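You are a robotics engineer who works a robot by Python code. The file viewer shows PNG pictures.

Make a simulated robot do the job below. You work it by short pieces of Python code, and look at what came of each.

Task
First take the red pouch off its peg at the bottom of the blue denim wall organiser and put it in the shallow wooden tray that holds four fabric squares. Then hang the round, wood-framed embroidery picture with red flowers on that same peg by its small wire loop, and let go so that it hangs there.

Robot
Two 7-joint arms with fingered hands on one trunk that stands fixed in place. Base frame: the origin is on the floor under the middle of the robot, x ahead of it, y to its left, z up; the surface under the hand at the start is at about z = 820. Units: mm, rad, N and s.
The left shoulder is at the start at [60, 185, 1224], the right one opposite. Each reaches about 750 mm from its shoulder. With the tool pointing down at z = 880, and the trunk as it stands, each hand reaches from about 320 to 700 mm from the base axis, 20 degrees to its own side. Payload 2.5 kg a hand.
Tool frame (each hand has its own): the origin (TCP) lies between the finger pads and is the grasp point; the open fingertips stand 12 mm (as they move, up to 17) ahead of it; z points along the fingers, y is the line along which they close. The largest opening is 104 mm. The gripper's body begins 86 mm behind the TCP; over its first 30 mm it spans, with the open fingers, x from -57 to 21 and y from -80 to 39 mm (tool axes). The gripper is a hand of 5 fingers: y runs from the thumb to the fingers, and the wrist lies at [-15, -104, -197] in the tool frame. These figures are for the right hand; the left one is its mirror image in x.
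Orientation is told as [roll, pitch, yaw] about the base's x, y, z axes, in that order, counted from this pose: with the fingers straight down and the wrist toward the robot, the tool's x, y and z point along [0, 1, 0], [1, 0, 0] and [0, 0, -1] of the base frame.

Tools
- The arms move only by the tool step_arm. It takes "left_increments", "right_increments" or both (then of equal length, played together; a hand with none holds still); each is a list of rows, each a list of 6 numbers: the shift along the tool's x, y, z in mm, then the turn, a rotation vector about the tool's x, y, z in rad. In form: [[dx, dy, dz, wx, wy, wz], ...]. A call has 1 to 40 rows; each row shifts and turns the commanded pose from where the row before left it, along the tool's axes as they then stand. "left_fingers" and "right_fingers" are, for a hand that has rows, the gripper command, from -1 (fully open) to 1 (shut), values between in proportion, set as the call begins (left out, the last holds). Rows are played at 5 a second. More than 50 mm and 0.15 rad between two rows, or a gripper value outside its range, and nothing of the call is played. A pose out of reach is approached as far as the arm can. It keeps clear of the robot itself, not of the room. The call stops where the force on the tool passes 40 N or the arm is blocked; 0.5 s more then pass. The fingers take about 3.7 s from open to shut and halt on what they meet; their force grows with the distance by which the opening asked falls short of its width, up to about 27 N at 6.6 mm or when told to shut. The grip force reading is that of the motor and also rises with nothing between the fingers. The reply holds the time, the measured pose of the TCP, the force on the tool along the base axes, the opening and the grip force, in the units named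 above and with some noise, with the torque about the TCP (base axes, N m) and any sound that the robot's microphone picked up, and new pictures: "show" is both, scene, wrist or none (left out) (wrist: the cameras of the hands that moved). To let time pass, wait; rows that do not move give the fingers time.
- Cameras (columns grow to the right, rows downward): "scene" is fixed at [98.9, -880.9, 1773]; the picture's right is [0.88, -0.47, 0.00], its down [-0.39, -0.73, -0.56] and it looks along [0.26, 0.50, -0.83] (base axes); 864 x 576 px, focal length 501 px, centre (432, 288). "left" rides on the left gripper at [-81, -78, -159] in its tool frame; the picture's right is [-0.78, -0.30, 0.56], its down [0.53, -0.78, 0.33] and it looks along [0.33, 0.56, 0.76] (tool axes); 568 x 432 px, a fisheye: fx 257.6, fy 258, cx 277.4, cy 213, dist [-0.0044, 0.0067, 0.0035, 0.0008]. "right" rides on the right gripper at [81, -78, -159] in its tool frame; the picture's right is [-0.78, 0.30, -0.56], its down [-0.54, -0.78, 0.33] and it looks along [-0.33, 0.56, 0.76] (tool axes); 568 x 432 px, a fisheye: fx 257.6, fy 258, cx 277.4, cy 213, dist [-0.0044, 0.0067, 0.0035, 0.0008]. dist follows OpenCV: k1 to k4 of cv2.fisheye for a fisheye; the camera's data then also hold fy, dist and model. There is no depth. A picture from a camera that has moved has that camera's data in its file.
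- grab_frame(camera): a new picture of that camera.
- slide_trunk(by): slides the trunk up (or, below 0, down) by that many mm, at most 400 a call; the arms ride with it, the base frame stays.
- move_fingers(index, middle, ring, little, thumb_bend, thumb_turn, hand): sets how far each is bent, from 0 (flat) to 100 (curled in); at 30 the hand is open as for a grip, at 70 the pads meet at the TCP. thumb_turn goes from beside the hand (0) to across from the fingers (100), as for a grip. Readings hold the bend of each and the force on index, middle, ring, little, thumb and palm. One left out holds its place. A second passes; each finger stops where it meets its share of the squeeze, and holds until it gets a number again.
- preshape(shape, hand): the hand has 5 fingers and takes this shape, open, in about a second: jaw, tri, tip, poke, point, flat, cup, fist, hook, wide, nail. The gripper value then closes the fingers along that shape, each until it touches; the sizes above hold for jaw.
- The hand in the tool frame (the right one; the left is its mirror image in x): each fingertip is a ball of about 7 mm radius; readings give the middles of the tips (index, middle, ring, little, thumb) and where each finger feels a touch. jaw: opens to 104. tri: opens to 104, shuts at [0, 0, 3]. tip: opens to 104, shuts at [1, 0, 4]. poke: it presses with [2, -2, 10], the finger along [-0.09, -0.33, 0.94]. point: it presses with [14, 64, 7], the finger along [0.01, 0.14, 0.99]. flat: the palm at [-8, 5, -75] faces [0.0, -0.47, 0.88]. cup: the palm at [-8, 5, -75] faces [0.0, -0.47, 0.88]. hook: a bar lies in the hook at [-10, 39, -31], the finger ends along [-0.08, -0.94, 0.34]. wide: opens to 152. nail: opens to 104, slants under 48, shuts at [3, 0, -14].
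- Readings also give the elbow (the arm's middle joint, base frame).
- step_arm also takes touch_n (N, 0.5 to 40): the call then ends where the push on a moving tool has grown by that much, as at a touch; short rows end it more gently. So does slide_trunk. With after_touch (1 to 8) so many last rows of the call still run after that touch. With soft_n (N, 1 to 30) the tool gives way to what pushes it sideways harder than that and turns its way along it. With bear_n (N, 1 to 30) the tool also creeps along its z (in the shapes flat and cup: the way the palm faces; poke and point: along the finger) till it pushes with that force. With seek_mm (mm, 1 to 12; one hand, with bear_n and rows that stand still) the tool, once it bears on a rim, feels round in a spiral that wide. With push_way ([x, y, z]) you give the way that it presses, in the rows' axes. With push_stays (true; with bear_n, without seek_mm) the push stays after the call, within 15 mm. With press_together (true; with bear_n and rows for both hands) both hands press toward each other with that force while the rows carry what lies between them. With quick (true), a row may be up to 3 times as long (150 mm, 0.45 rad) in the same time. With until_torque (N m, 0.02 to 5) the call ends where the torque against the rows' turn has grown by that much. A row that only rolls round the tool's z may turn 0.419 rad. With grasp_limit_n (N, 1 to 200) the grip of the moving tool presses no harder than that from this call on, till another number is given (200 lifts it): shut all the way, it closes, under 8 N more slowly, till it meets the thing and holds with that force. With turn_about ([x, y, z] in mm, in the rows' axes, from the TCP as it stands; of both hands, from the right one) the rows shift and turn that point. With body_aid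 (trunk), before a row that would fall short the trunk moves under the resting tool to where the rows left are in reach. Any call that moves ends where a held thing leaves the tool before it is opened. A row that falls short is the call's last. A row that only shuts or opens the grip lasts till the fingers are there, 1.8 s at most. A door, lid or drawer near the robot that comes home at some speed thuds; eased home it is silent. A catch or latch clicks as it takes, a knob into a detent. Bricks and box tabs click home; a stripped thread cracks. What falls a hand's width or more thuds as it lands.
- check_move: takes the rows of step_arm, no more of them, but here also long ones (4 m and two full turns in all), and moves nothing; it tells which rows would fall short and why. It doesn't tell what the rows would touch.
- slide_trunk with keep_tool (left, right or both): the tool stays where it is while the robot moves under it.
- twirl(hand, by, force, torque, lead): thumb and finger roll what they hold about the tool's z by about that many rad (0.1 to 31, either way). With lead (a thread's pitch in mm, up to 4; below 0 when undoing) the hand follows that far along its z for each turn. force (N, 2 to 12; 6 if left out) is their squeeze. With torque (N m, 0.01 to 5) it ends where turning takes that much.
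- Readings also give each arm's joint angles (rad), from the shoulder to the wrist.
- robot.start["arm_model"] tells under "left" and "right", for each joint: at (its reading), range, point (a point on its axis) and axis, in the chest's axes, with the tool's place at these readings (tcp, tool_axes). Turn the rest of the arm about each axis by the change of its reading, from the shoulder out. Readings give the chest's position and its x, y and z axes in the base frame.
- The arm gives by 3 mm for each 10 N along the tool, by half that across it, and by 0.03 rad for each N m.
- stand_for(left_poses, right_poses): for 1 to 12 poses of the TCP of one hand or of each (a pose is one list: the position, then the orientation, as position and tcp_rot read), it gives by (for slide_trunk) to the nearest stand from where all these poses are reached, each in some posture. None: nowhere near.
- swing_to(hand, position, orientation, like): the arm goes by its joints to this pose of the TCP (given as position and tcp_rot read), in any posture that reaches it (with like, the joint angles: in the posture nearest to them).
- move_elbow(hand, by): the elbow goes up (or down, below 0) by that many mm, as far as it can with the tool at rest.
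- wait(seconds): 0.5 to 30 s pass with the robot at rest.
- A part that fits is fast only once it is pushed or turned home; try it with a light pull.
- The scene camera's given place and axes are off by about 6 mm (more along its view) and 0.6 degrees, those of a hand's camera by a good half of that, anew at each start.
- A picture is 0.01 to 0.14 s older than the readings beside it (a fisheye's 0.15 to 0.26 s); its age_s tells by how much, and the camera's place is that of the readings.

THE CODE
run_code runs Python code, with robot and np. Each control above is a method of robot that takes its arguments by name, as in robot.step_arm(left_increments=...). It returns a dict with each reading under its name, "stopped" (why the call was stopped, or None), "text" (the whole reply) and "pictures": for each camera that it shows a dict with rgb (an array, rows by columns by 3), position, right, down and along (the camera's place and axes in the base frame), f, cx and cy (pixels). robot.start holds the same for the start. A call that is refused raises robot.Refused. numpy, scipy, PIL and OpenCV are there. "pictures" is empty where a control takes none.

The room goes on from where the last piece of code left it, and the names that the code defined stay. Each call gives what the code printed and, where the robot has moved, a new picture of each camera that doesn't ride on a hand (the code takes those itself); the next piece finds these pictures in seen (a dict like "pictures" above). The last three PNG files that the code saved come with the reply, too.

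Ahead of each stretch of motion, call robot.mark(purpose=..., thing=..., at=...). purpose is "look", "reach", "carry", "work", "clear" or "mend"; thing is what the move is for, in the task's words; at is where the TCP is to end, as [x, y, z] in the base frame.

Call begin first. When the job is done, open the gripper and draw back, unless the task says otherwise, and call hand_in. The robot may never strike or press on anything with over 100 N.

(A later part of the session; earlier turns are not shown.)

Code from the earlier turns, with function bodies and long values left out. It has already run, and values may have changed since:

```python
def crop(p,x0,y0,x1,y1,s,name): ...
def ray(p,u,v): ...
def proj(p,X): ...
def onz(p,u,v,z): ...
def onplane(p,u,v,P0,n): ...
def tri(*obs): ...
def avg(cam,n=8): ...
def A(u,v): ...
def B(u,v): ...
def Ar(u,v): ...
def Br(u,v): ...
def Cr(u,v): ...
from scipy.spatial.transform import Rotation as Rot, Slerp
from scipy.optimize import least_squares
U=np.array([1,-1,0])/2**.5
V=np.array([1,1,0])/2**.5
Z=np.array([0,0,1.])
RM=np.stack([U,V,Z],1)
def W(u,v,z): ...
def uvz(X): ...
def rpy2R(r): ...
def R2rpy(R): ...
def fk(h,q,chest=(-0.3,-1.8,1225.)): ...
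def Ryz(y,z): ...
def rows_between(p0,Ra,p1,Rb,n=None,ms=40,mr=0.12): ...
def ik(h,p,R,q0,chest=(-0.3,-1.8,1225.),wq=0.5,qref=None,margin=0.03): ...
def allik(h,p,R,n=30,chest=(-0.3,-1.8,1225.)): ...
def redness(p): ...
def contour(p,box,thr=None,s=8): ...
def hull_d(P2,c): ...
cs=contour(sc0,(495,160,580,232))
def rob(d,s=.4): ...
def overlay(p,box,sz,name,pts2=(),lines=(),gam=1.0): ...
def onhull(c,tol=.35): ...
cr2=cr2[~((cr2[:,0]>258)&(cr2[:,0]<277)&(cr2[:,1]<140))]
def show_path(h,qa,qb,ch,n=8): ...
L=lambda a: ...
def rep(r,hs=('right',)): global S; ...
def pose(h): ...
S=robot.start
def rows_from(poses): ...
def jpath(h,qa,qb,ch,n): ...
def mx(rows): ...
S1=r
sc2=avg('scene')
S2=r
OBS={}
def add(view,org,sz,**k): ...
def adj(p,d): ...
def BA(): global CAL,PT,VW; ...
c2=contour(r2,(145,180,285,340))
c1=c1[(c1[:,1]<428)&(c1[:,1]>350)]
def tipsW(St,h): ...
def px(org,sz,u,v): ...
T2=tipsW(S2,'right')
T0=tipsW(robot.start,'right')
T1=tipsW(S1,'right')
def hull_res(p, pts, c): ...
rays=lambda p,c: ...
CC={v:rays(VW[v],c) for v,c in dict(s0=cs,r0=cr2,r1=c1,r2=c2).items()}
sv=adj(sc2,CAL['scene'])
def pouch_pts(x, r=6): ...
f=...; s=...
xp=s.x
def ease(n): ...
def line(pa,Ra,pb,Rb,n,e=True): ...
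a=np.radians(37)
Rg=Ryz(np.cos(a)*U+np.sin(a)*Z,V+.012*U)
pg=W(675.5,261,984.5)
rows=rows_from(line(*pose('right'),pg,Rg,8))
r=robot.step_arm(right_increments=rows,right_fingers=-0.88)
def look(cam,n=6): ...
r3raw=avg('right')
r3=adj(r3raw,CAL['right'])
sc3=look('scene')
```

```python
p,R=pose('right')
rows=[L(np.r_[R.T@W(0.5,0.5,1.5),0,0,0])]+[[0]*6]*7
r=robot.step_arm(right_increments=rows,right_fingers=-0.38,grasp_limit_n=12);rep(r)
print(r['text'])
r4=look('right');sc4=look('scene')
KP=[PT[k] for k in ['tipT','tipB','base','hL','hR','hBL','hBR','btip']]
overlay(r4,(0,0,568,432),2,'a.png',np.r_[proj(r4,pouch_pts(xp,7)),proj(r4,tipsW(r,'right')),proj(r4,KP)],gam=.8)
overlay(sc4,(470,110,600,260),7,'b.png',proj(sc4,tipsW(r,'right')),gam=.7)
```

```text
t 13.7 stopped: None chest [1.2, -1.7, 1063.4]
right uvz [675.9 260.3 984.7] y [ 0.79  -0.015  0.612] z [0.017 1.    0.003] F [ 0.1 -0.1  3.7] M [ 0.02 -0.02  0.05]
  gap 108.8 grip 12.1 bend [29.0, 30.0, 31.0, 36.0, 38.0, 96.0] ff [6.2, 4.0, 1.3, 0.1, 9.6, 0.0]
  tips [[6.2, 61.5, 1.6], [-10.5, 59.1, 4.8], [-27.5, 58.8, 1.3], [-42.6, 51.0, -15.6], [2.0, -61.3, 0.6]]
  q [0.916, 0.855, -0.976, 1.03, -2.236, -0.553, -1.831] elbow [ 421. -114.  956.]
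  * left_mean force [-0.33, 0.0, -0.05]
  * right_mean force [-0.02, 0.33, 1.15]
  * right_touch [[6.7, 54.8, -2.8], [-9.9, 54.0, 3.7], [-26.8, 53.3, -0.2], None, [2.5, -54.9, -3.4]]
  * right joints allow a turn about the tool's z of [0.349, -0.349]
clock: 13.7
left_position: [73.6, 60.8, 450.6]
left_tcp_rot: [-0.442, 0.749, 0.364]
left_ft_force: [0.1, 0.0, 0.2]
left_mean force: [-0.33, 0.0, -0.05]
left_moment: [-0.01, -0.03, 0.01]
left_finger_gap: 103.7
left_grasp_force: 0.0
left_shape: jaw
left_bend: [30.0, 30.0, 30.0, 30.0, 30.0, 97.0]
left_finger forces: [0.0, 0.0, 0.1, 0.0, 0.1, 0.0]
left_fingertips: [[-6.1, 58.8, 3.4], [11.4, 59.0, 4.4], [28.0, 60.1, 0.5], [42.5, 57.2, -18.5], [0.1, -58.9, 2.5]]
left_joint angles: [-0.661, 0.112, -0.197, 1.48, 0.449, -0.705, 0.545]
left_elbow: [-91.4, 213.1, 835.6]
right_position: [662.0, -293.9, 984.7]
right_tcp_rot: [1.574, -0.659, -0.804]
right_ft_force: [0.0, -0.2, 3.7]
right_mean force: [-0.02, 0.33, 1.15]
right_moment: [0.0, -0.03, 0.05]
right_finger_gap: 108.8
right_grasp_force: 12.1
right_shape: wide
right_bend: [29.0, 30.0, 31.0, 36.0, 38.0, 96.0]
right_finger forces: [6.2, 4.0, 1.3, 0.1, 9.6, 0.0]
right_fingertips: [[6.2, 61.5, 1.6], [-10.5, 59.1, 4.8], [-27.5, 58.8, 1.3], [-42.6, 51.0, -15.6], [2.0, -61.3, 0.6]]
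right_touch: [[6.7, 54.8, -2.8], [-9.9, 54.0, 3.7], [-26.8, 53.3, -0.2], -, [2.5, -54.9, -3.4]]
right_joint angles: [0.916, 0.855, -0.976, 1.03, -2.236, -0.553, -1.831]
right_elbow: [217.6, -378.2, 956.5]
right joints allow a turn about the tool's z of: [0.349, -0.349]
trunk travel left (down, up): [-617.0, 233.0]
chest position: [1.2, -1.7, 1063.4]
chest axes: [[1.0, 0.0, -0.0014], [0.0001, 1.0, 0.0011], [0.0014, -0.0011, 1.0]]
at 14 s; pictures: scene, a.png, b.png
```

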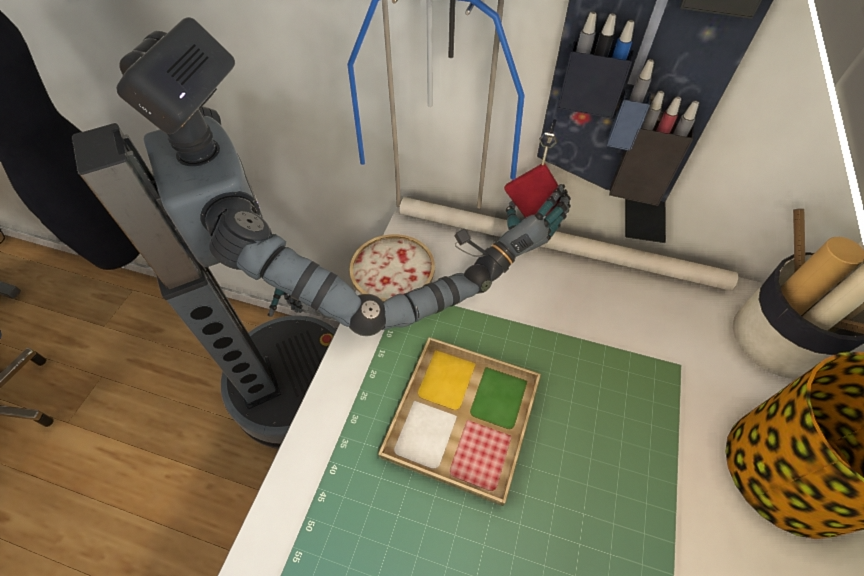

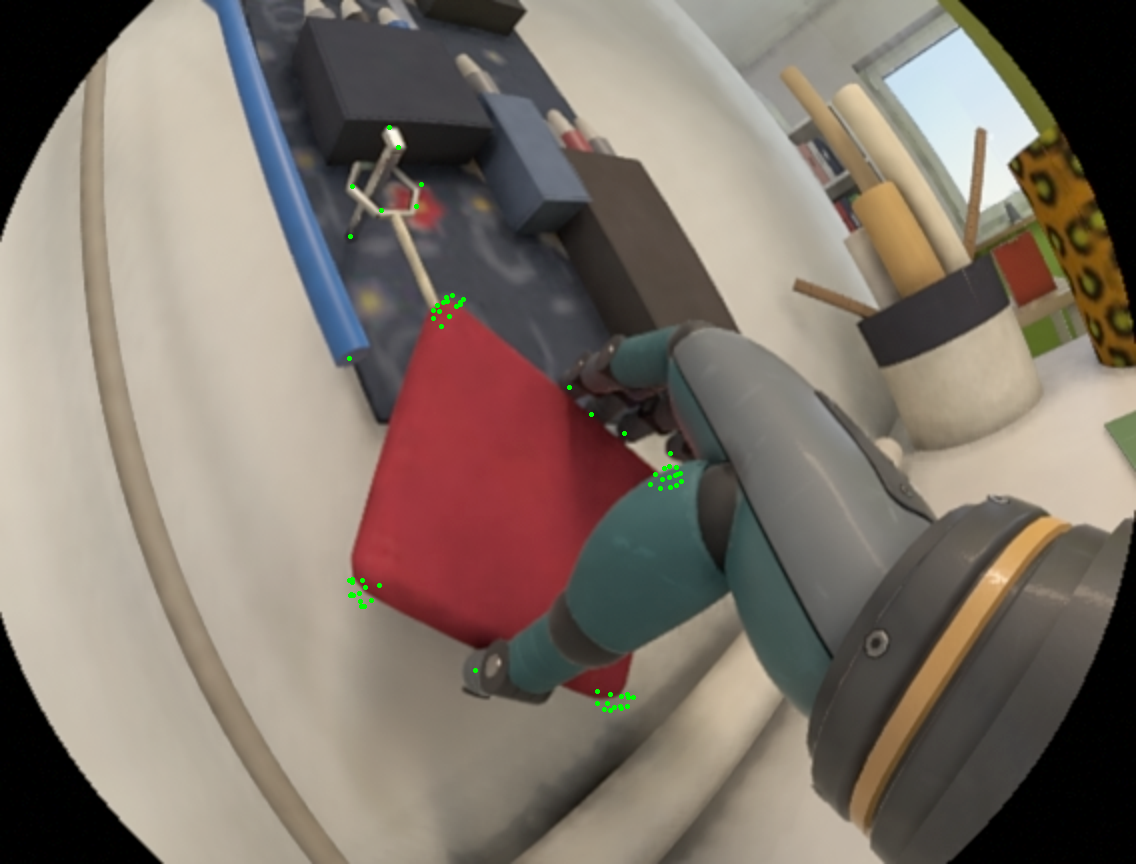

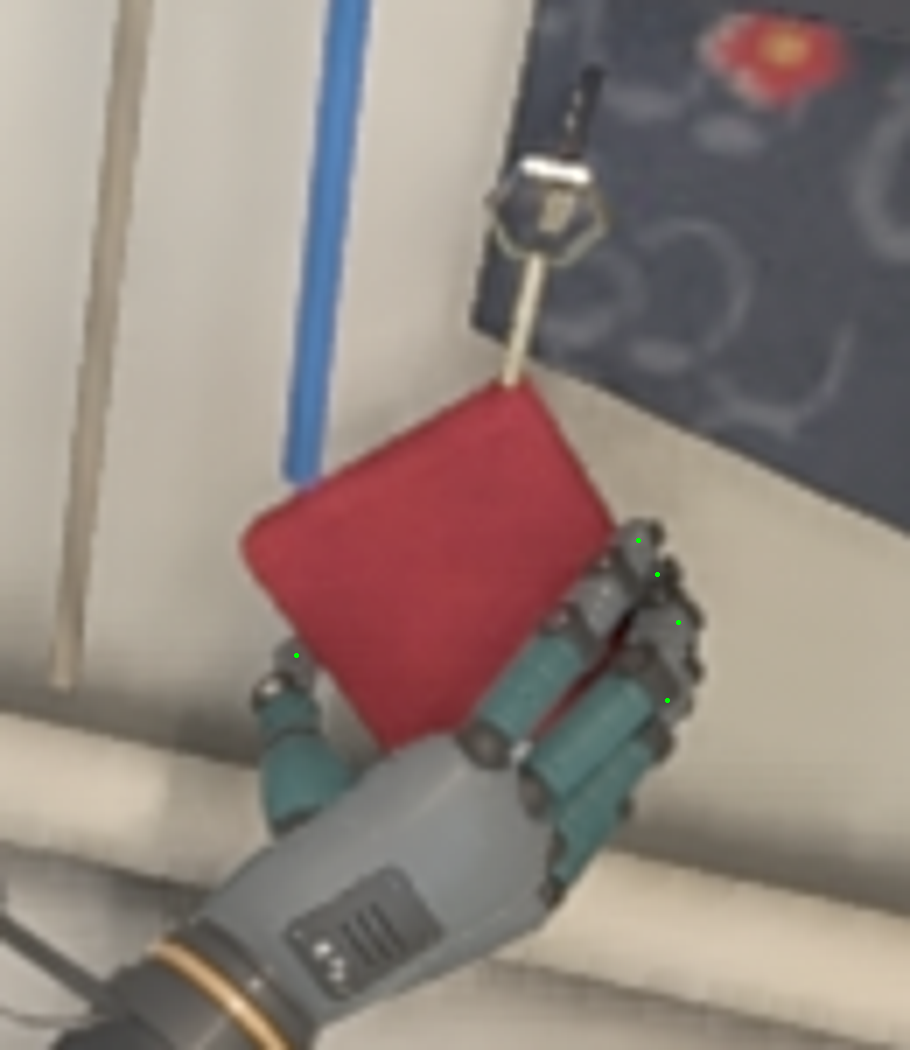

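```python
robot.mark(purpose='carry',thing='red pouch',at=L(W(640,-200,840)))
p,R=pose('right')
rows=rows_from(line(p,R,p+W(3.5,-3,14),R,3))
r=robot.step_arm(right_increments=rows);rep(r)
r5=look('right');sc5=look('scene')
overlay(r5,(155,50,235,130),12,'a.png',proj(r5,KP[:3]),gam=.7)
overlay(sc5,(520,105,590,175),14,'b.png',proj(sc5,KP[:3]),gam=.6)
overlay(r5,(0,0,568,432),2,'c.png',gam=.8)
```

```text
t 14.7 stopped: None chest [3.1, -0.7, 1062.5]
right uvz [678.9 258.3 998.3] y [ 0.792 -0.011  0.61 ] z [ 0.015  1.    -0.001] F [ 0.2 -0.4 -0.3] M [-0.01 -0.03 -0.07]
  gap 104.7 grip 4.5 bend [31.0, 34.0, 32.0, 40.0, 38.0, 97.0] ff [5.3, 2.0, 0.0, 0.0, 7.7, 0.0]
  tips [[6.3, 56.6, 3.8], [-10.5, 54.3, 3.3], [-27.0, 55.9, 1.1], [-41.7, 47.7, -13.7], [-0.4, -58.0, 0.8]]
  q [0.941, 0.881, -0.976, 1.058, -2.234, -0.515, -1.817] elbow [ 422. -118.  962.]
  * right_touch [[6.3, 48.8, 0.6], [-10.8, 48.8, 3.8], None, None, [-0.1, -52.9, -3.1]]
  * right joints allow a turn about the tool's z of [0.349, -0.524]
at 15 s; pictures: scene, a.png, b.png, c.png
```

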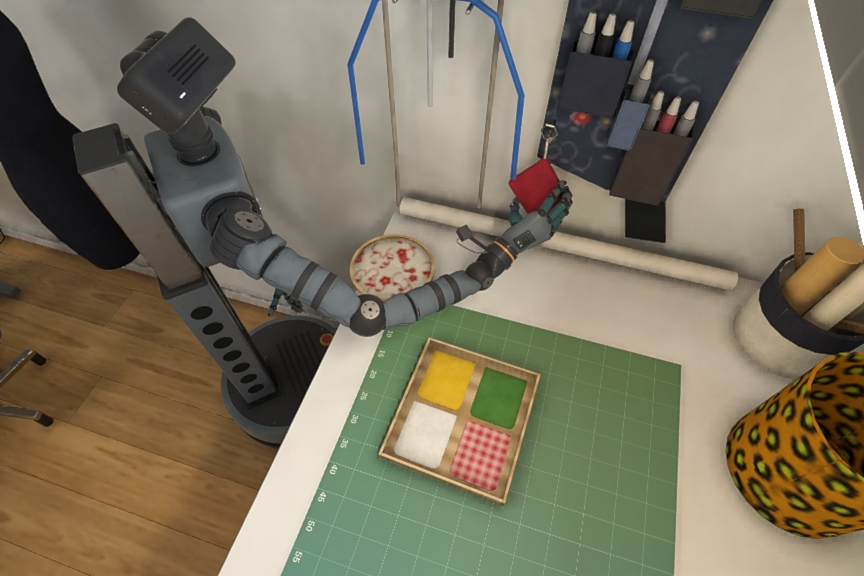

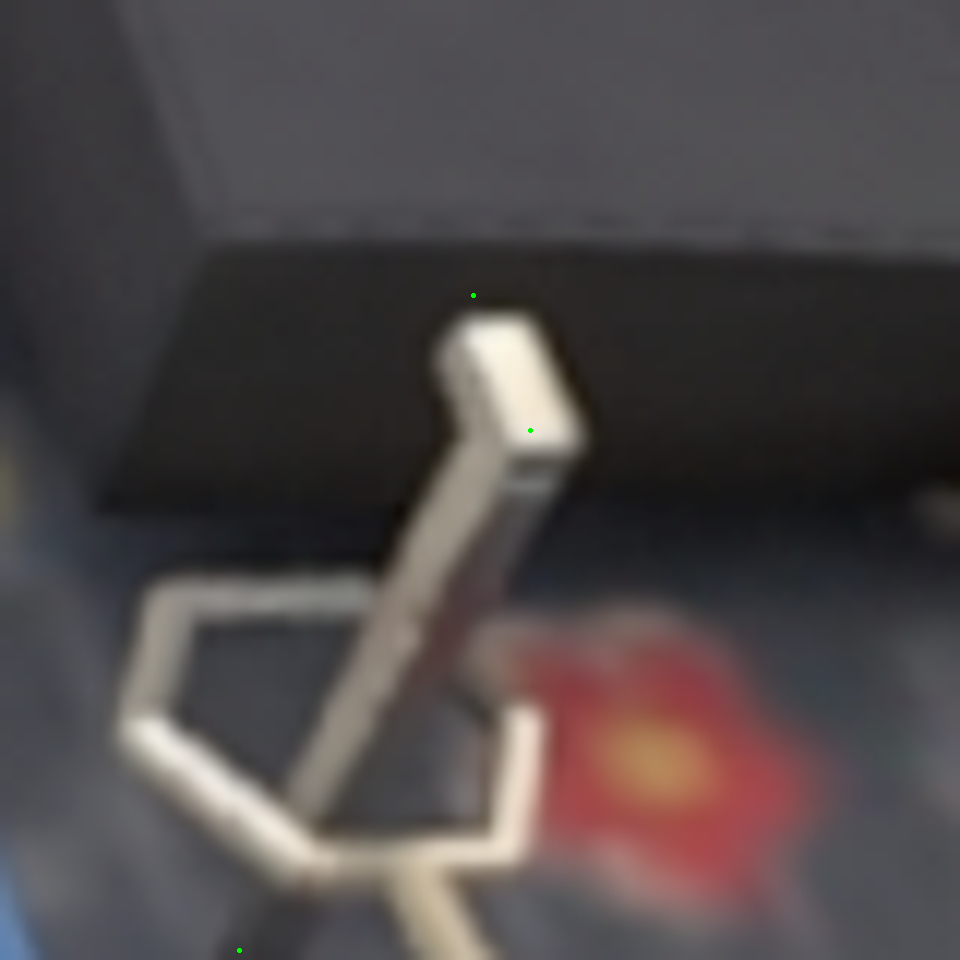

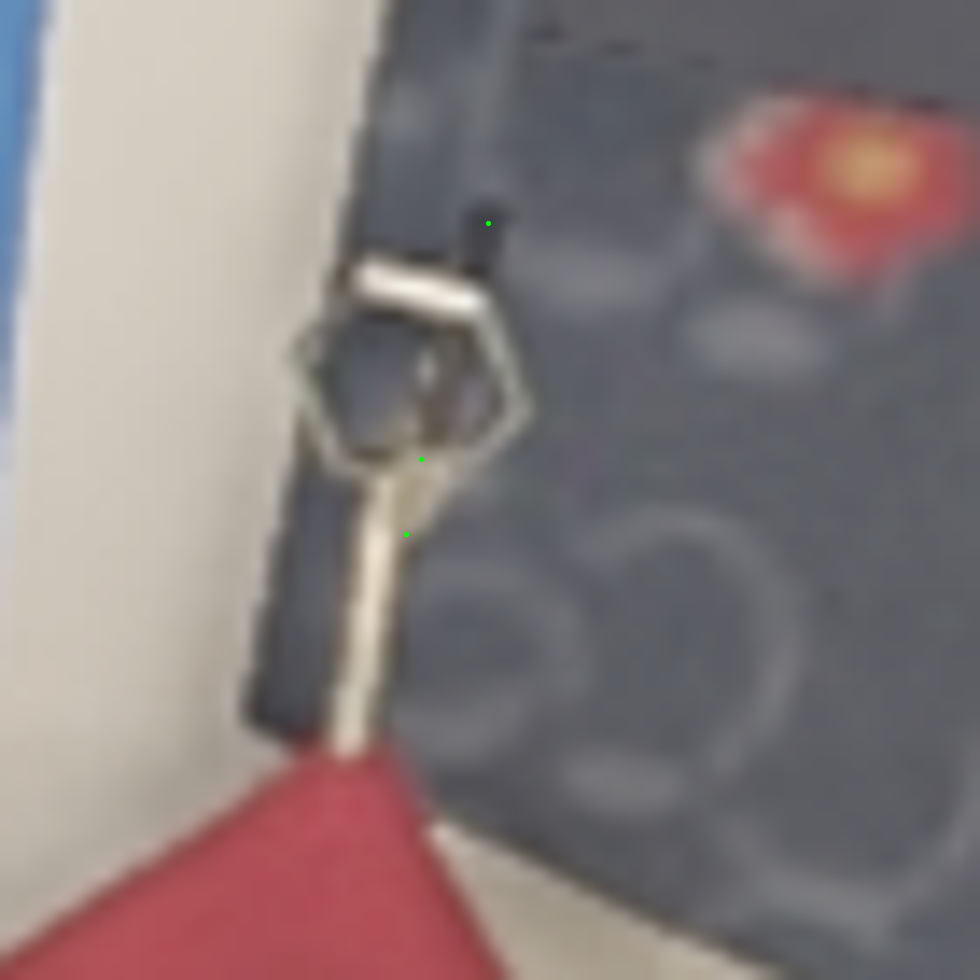

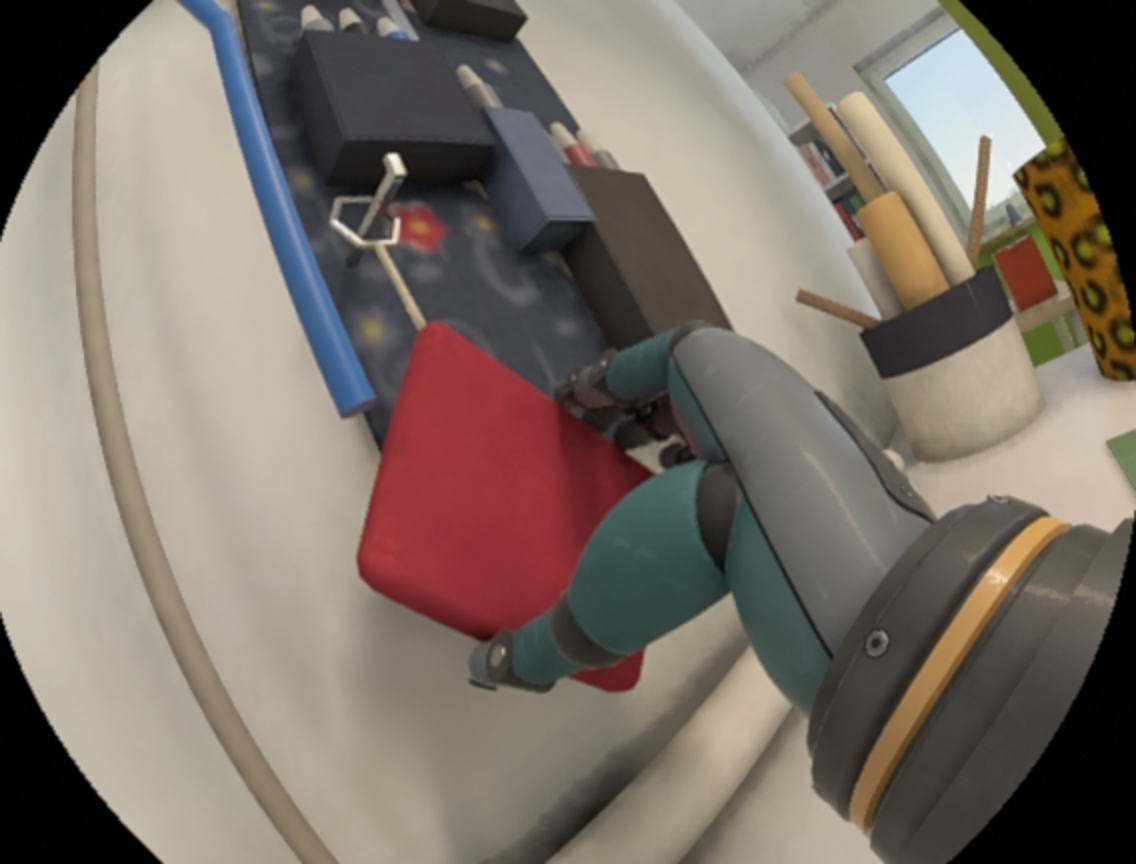

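```python
for n,a_,b_ in [('TL',(170,598),(360,272)),('L',(135,725),(298,357)),('BL',(305,862),(343,465)),('BR',(515,850),(455,482)),('R',(525,708),(528,408))]:
    X,e=tri((r5,*px((155,50),12,*a_)),(sc5,*px((520,105),14,*b_)));print(n,uvz(X),e)
print('tipT',uvz(tri((r5,*px((155,50),12,495,316)),(VW['s0'],*OBS['tipT']['s0']))[0]),'tipB',uvz(tri((r5,*px((155,50),12,548,445)),(VW['s0'],*OBS['tipB']['s0']))[0]))
overlay(r5,(165,150,355,355),5,'a.png',gam=.7)
overlay(sc5,(495,140,585,230),11,'b.png',proj(sc5,tipsW(S,'right')),gam=.7)
overlay(r4,(165,150,355,355),5,'c.png',gam=.7)
```

```text
TL [ 661.785  275.536 1160.726] [1.2, 1.2]
L [ 655.313  273.734 1147.019] [0.4, 0.4]
BL [ 664.302  272.564 1131.853] [0.0, 0.0]
BR [ 680.794  273.255 1131.474] [1.0, 1.0]
R [ 687.718  274.051 1145.513] [0.5, 0.5]
tipT [ 676.088  243.212 1158.313] tipB [ 676.21   243.033 1145.003]
at 15 s; pictures: a.png, b.png, c.png
```

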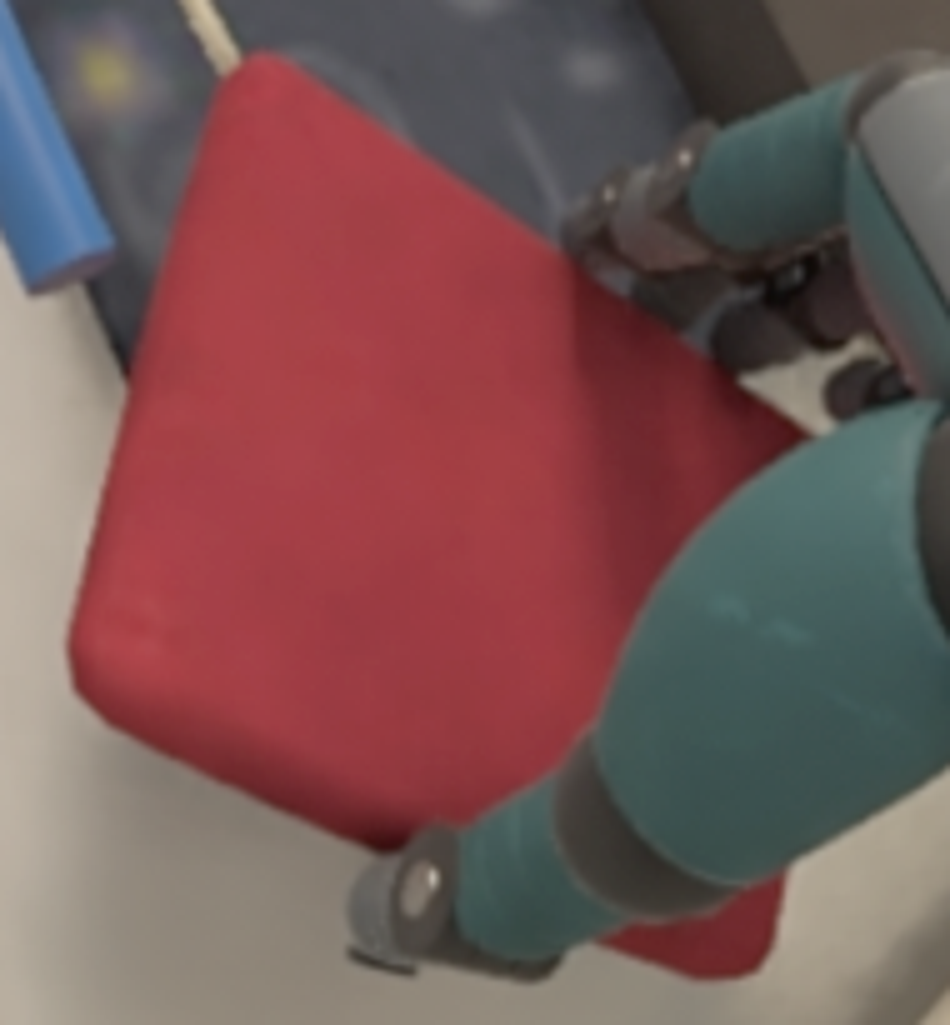

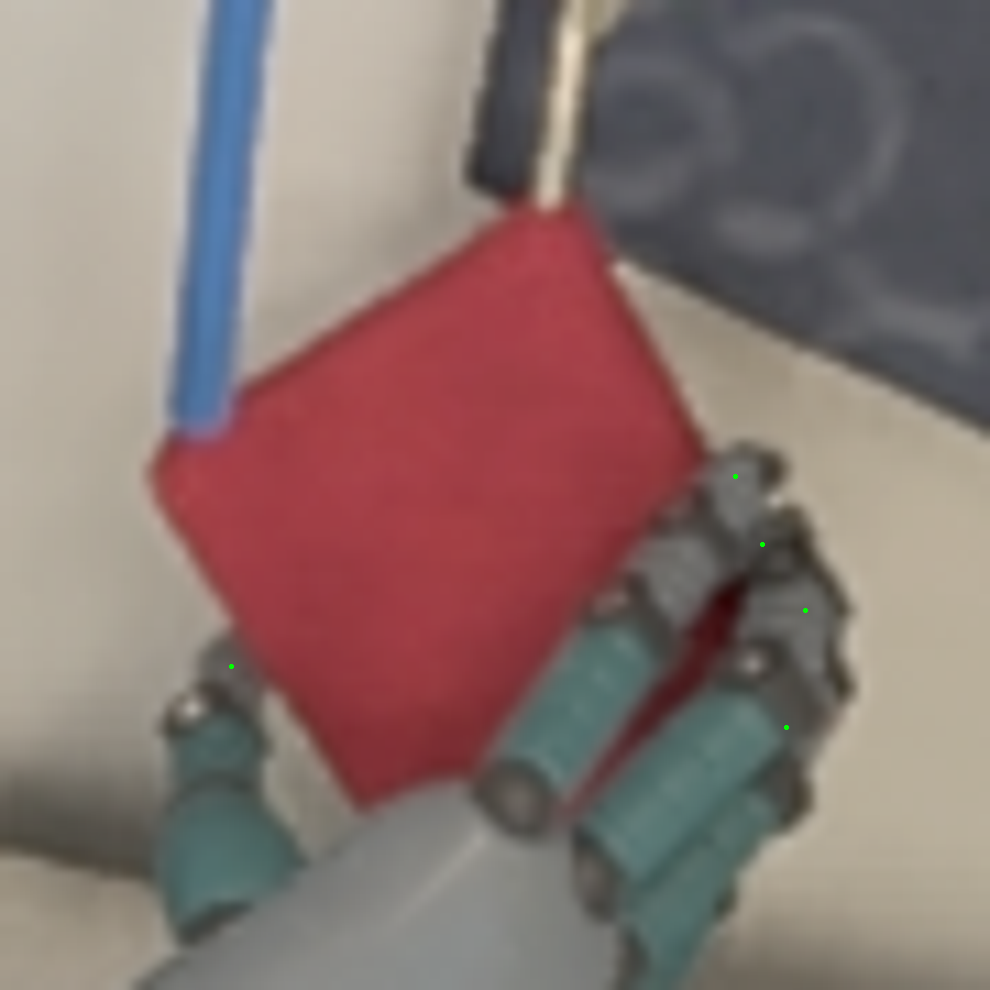

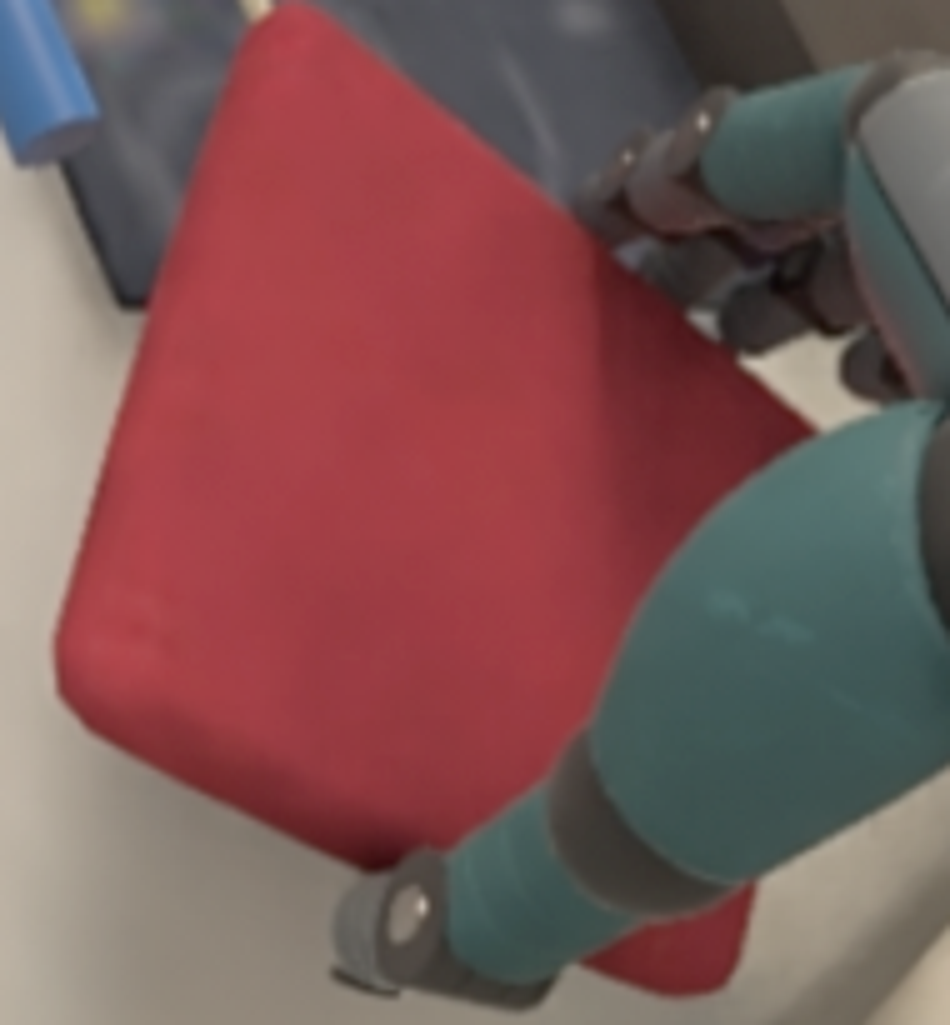

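```python
p,R=pose('right')
rows=rows_from(line(p,R,p+W(4.5,-18,6),R,4))
r=robot.step_arm(right_increments=rows);rep(r)
r6=look('right');sc6=look('scene')
overlay(r6,(155,50,235,130),12,'a.png',proj(r6,KP[:3]),gam=.7)
overlay(sc6,(520,105,590,175),14,'b.png',proj(sc6,KP[:3]),gam=.6)
overlay(r6,(0,0,568,432),2,'c.png',gam=.8)
```

```text
t 16.0 stopped: None chest [2.9, -0.7, 1062.5]
right uvz [ 683.5  241.4 1005.1] y [ 0.791 -0.01   0.612] z [ 0.014  1.    -0.002] F [-0.8  0.1 -0.6] M [-0.02 -0.05  0.  ]
  gap 104.6 grip 1.5 bend [33.0, 34.0, 32.0, 38.0, 38.0, 98.0] ff [1.0, 0.7, 0.0, 0.0, 2.1, 0.1]
  tips [[6.1, 54.5, 4.2], [-10.1, 53.2, 3.7], [-27.4, 57.8, -0.1], [-42.4, 49.7, -15.1], [-0.1, -63.5, -0.4]]
  q [0.941, 0.935, -0.99, 1.077, -2.241, -0.531, -1.773] elbow [ 422. -132.  970.]
  * right_touch [[4.8, 48.3, 5.7], [-10.2, 47.4, 2.9], None, None, [-1.0, -55.4, -5.0]]
  * right joints allow a turn about the tool's z of [0.349, -0.524]
at 16 s; pictures: scene, a.png, b.png, c.png
```

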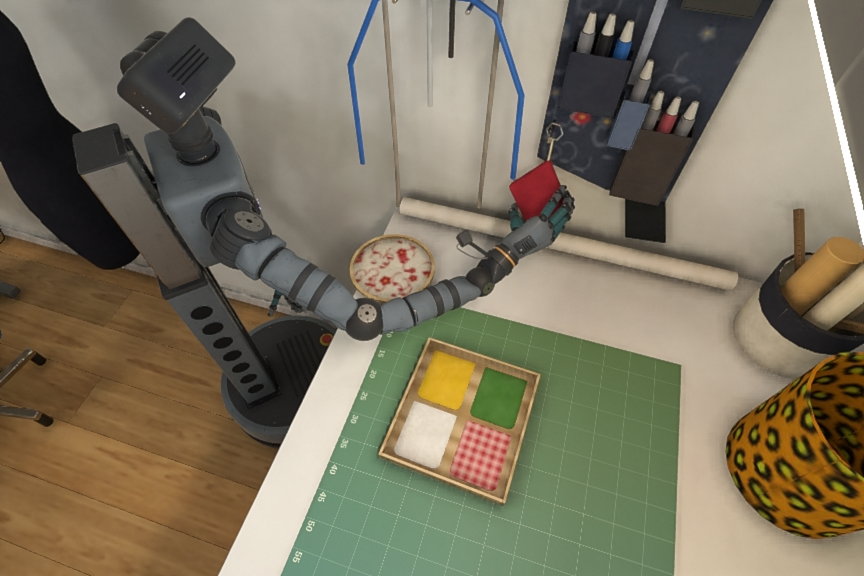

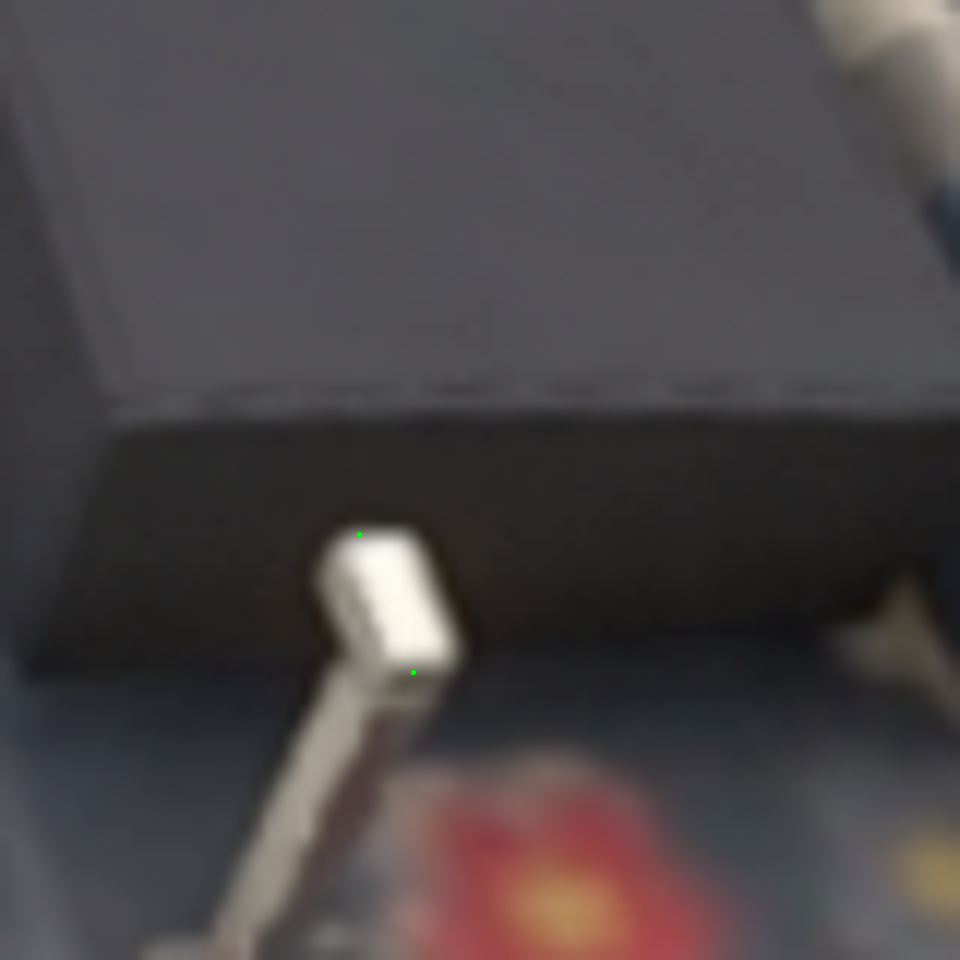

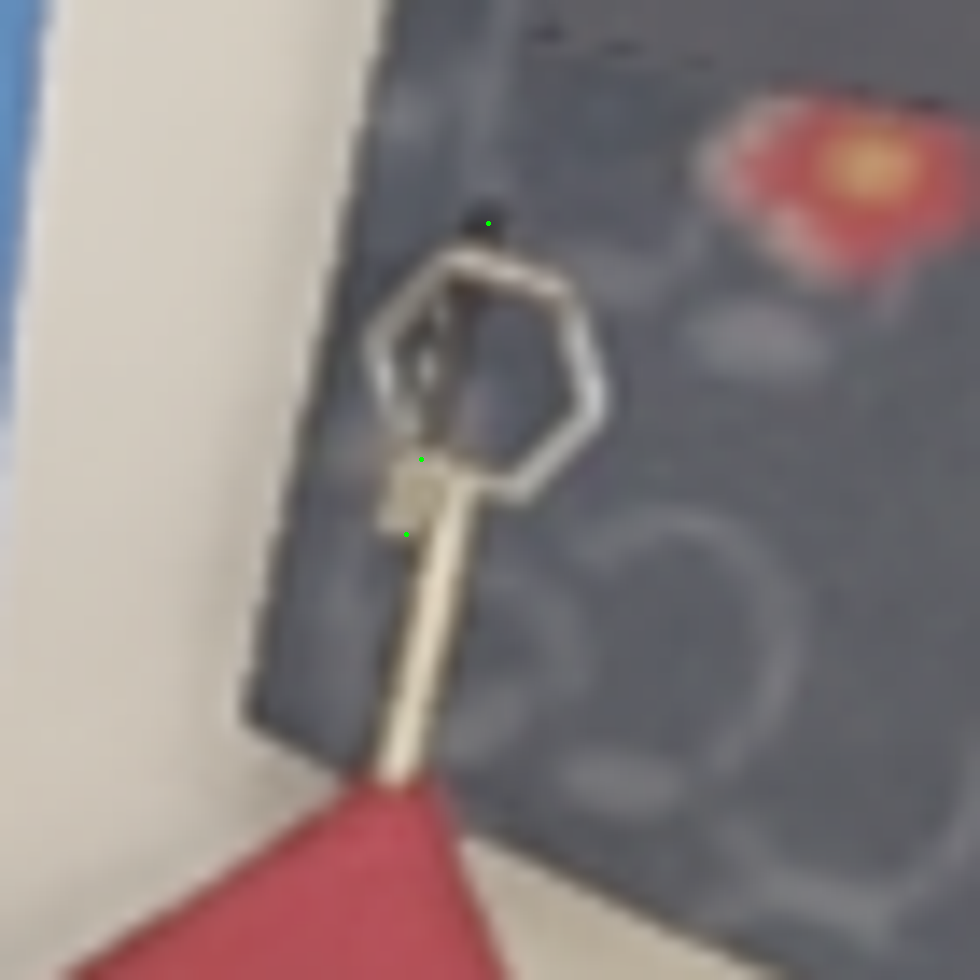

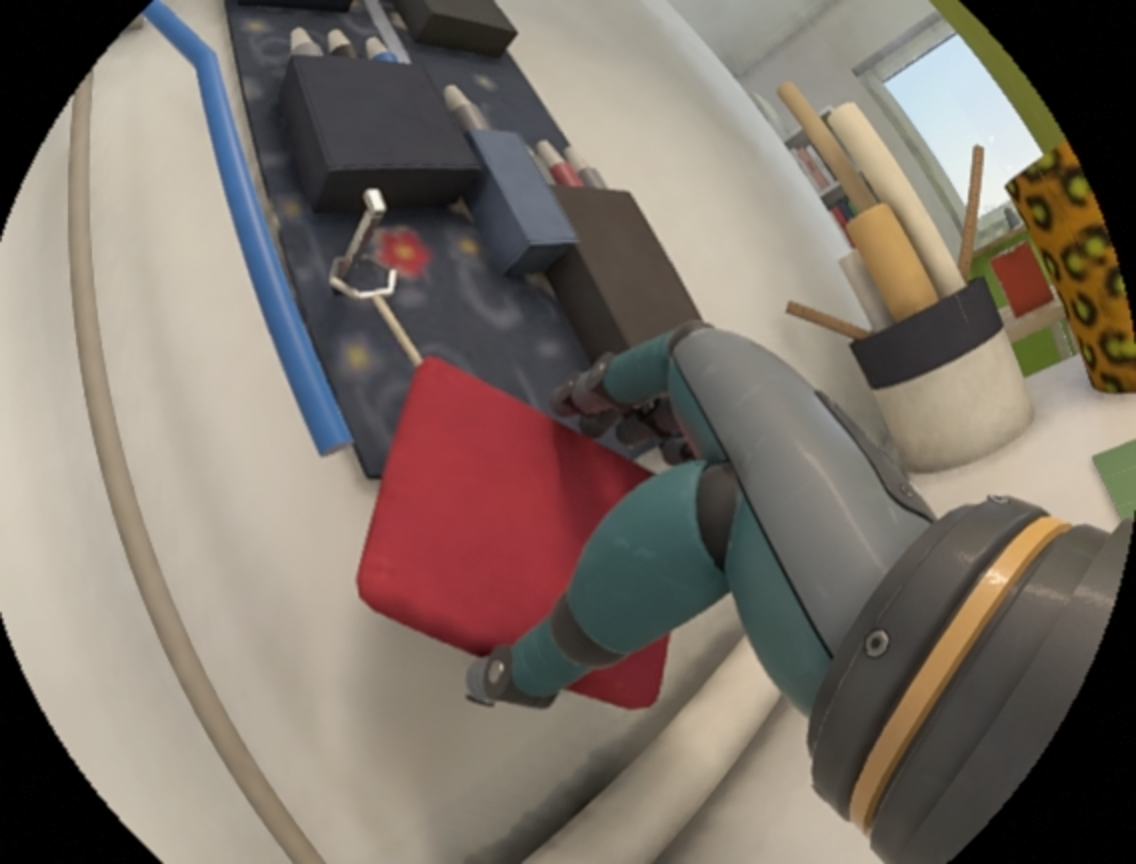

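```python
overlay(r6,(155,115,355,365),4,'a.png',proj(r6,tipsW(S,'right')),gam=.7)
overlay(sc6,(495,140,585,230),11,'b.png',proj(sc6,tipsW(S,'right')),gam=.7)
overlay(r6,(150,105,210,165),16,'c.png',gam=.7)
```

```text
at 16 s; pictures: a.png, b.png, c.png
```

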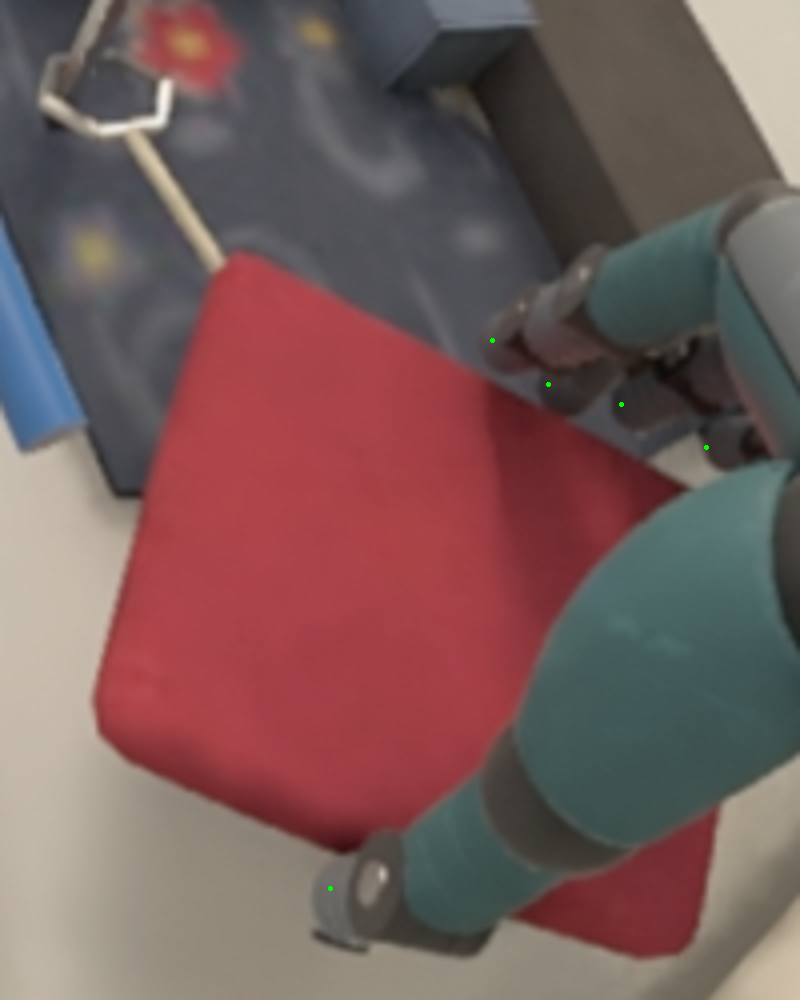

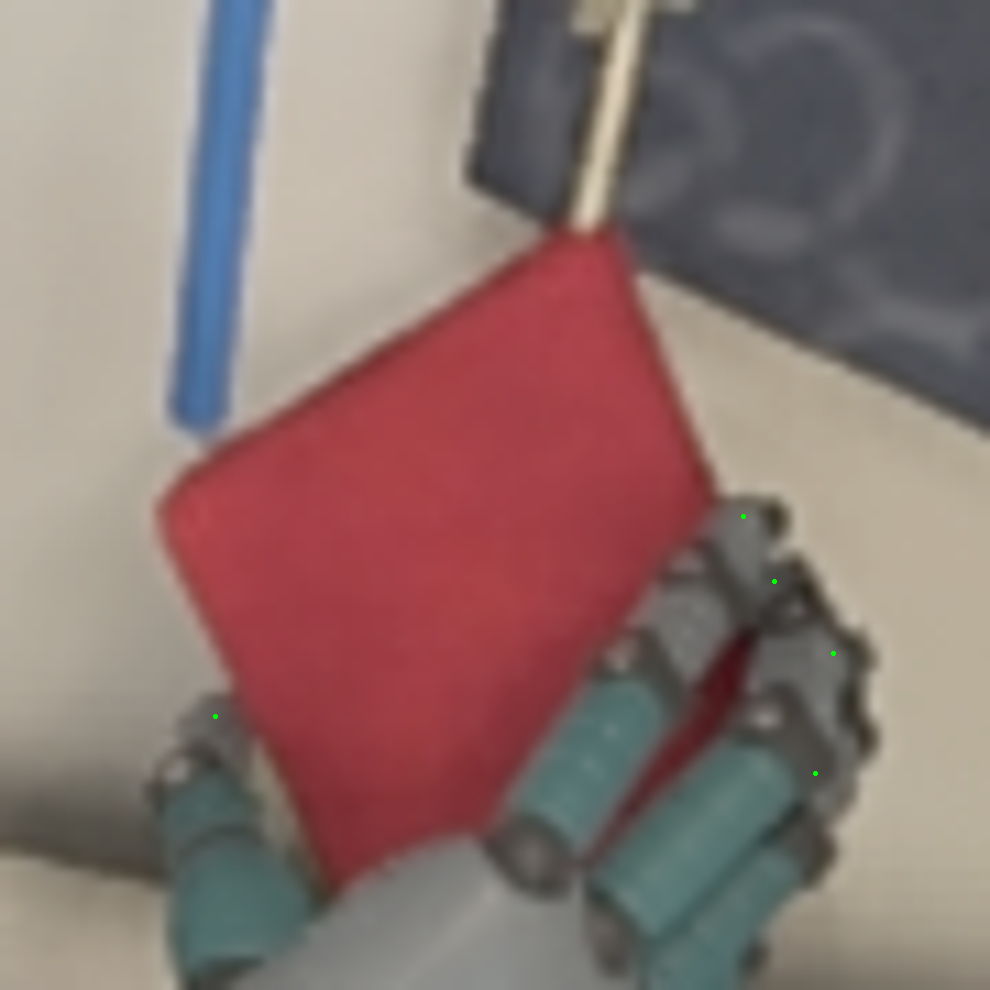

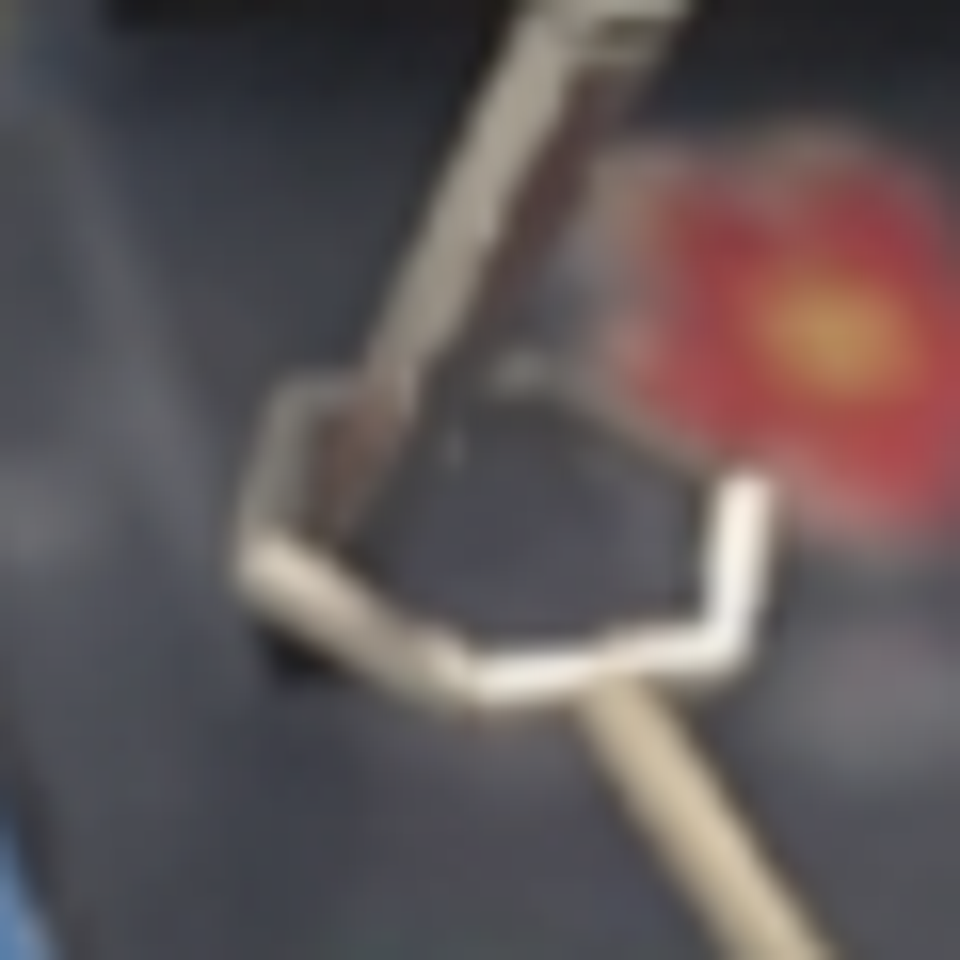

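```python
M0=pouch_pts(xp,7);c0=W(675.5,xp[0],984)
def fitpouch(rv,svw,name):
    ca=onhull(contour(rv,(165,135,345,365),thr=50),.5);cb=onhull(contour(svw,(495,150,580,232),thr=55),.3)
    ca=ca[~((ca[:,0]>318)&(ca[:,1]<335))]
    ra,rb=rays(rv,ca),rays(svw,cb)
    g=lambda x:(M0-c0)@Rot.from_rotvec(RM@x[3:]).as_matrix().T+W(*x[:3])
    s=least_squares(lambda x:np.r_[hull_res(rv,g(x),ra),hull_res(svw,g(x),rb)],[678,255,990,0,0,0],x_scale=[1,1,1,.01,.01,.01],loss='soft_l1')
    print(name,s.x[:3],np.degrees(s.x[3:]),np.median(abs(s.fun)),np.abs(s.fun).max())
    overlay(rv,(155,115,355,365),4,name+'.png',proj(rv,g(s.x)),[ca],gam=.7);return s.x
x4=fitpouch(r4,sc4,'a');x5=fitpouch(r5,sc5,'b');x6=fitpouch(r6,sc6,'c')
for n,a_,b_ in [('TL',(300,398),(460,258)),('L',(255,565),(372,342)),('BR',(728,648),(515,492)),('R',(745,488),(598,405))]:
    X,e=tri((r6,*px((150,105),16,*a_)),(sc6,*px((520,105),14,*b_)));print(n,uvz(X),e)
```

```text
a [675.687 272.117 990.312] [ 9.492  0.133 14.35 ] 0.929535595403931 29.543652491186144
b [ 684.809  272.901 1001.121] [-6.376  0.484 10.842] 0.6303087305720473 36.762743458411315
c [687.802 253.346 999.448] [-17.69    1.839   5.518] 0.7248286962628886 46.79930184020682
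TL [ 673.033  290.521 1155.549] [0.1, 0.1]
L [ 664.26   286.994 1141.783] [0.3, 0.3]
BR [ 688.679  280.231 1126.667] [0.5, 0.5]
R [ 696.801  284.499 1140.324] [0.5, 0.5]
at 16 s; pictures: a.png, b.png, c.png
```

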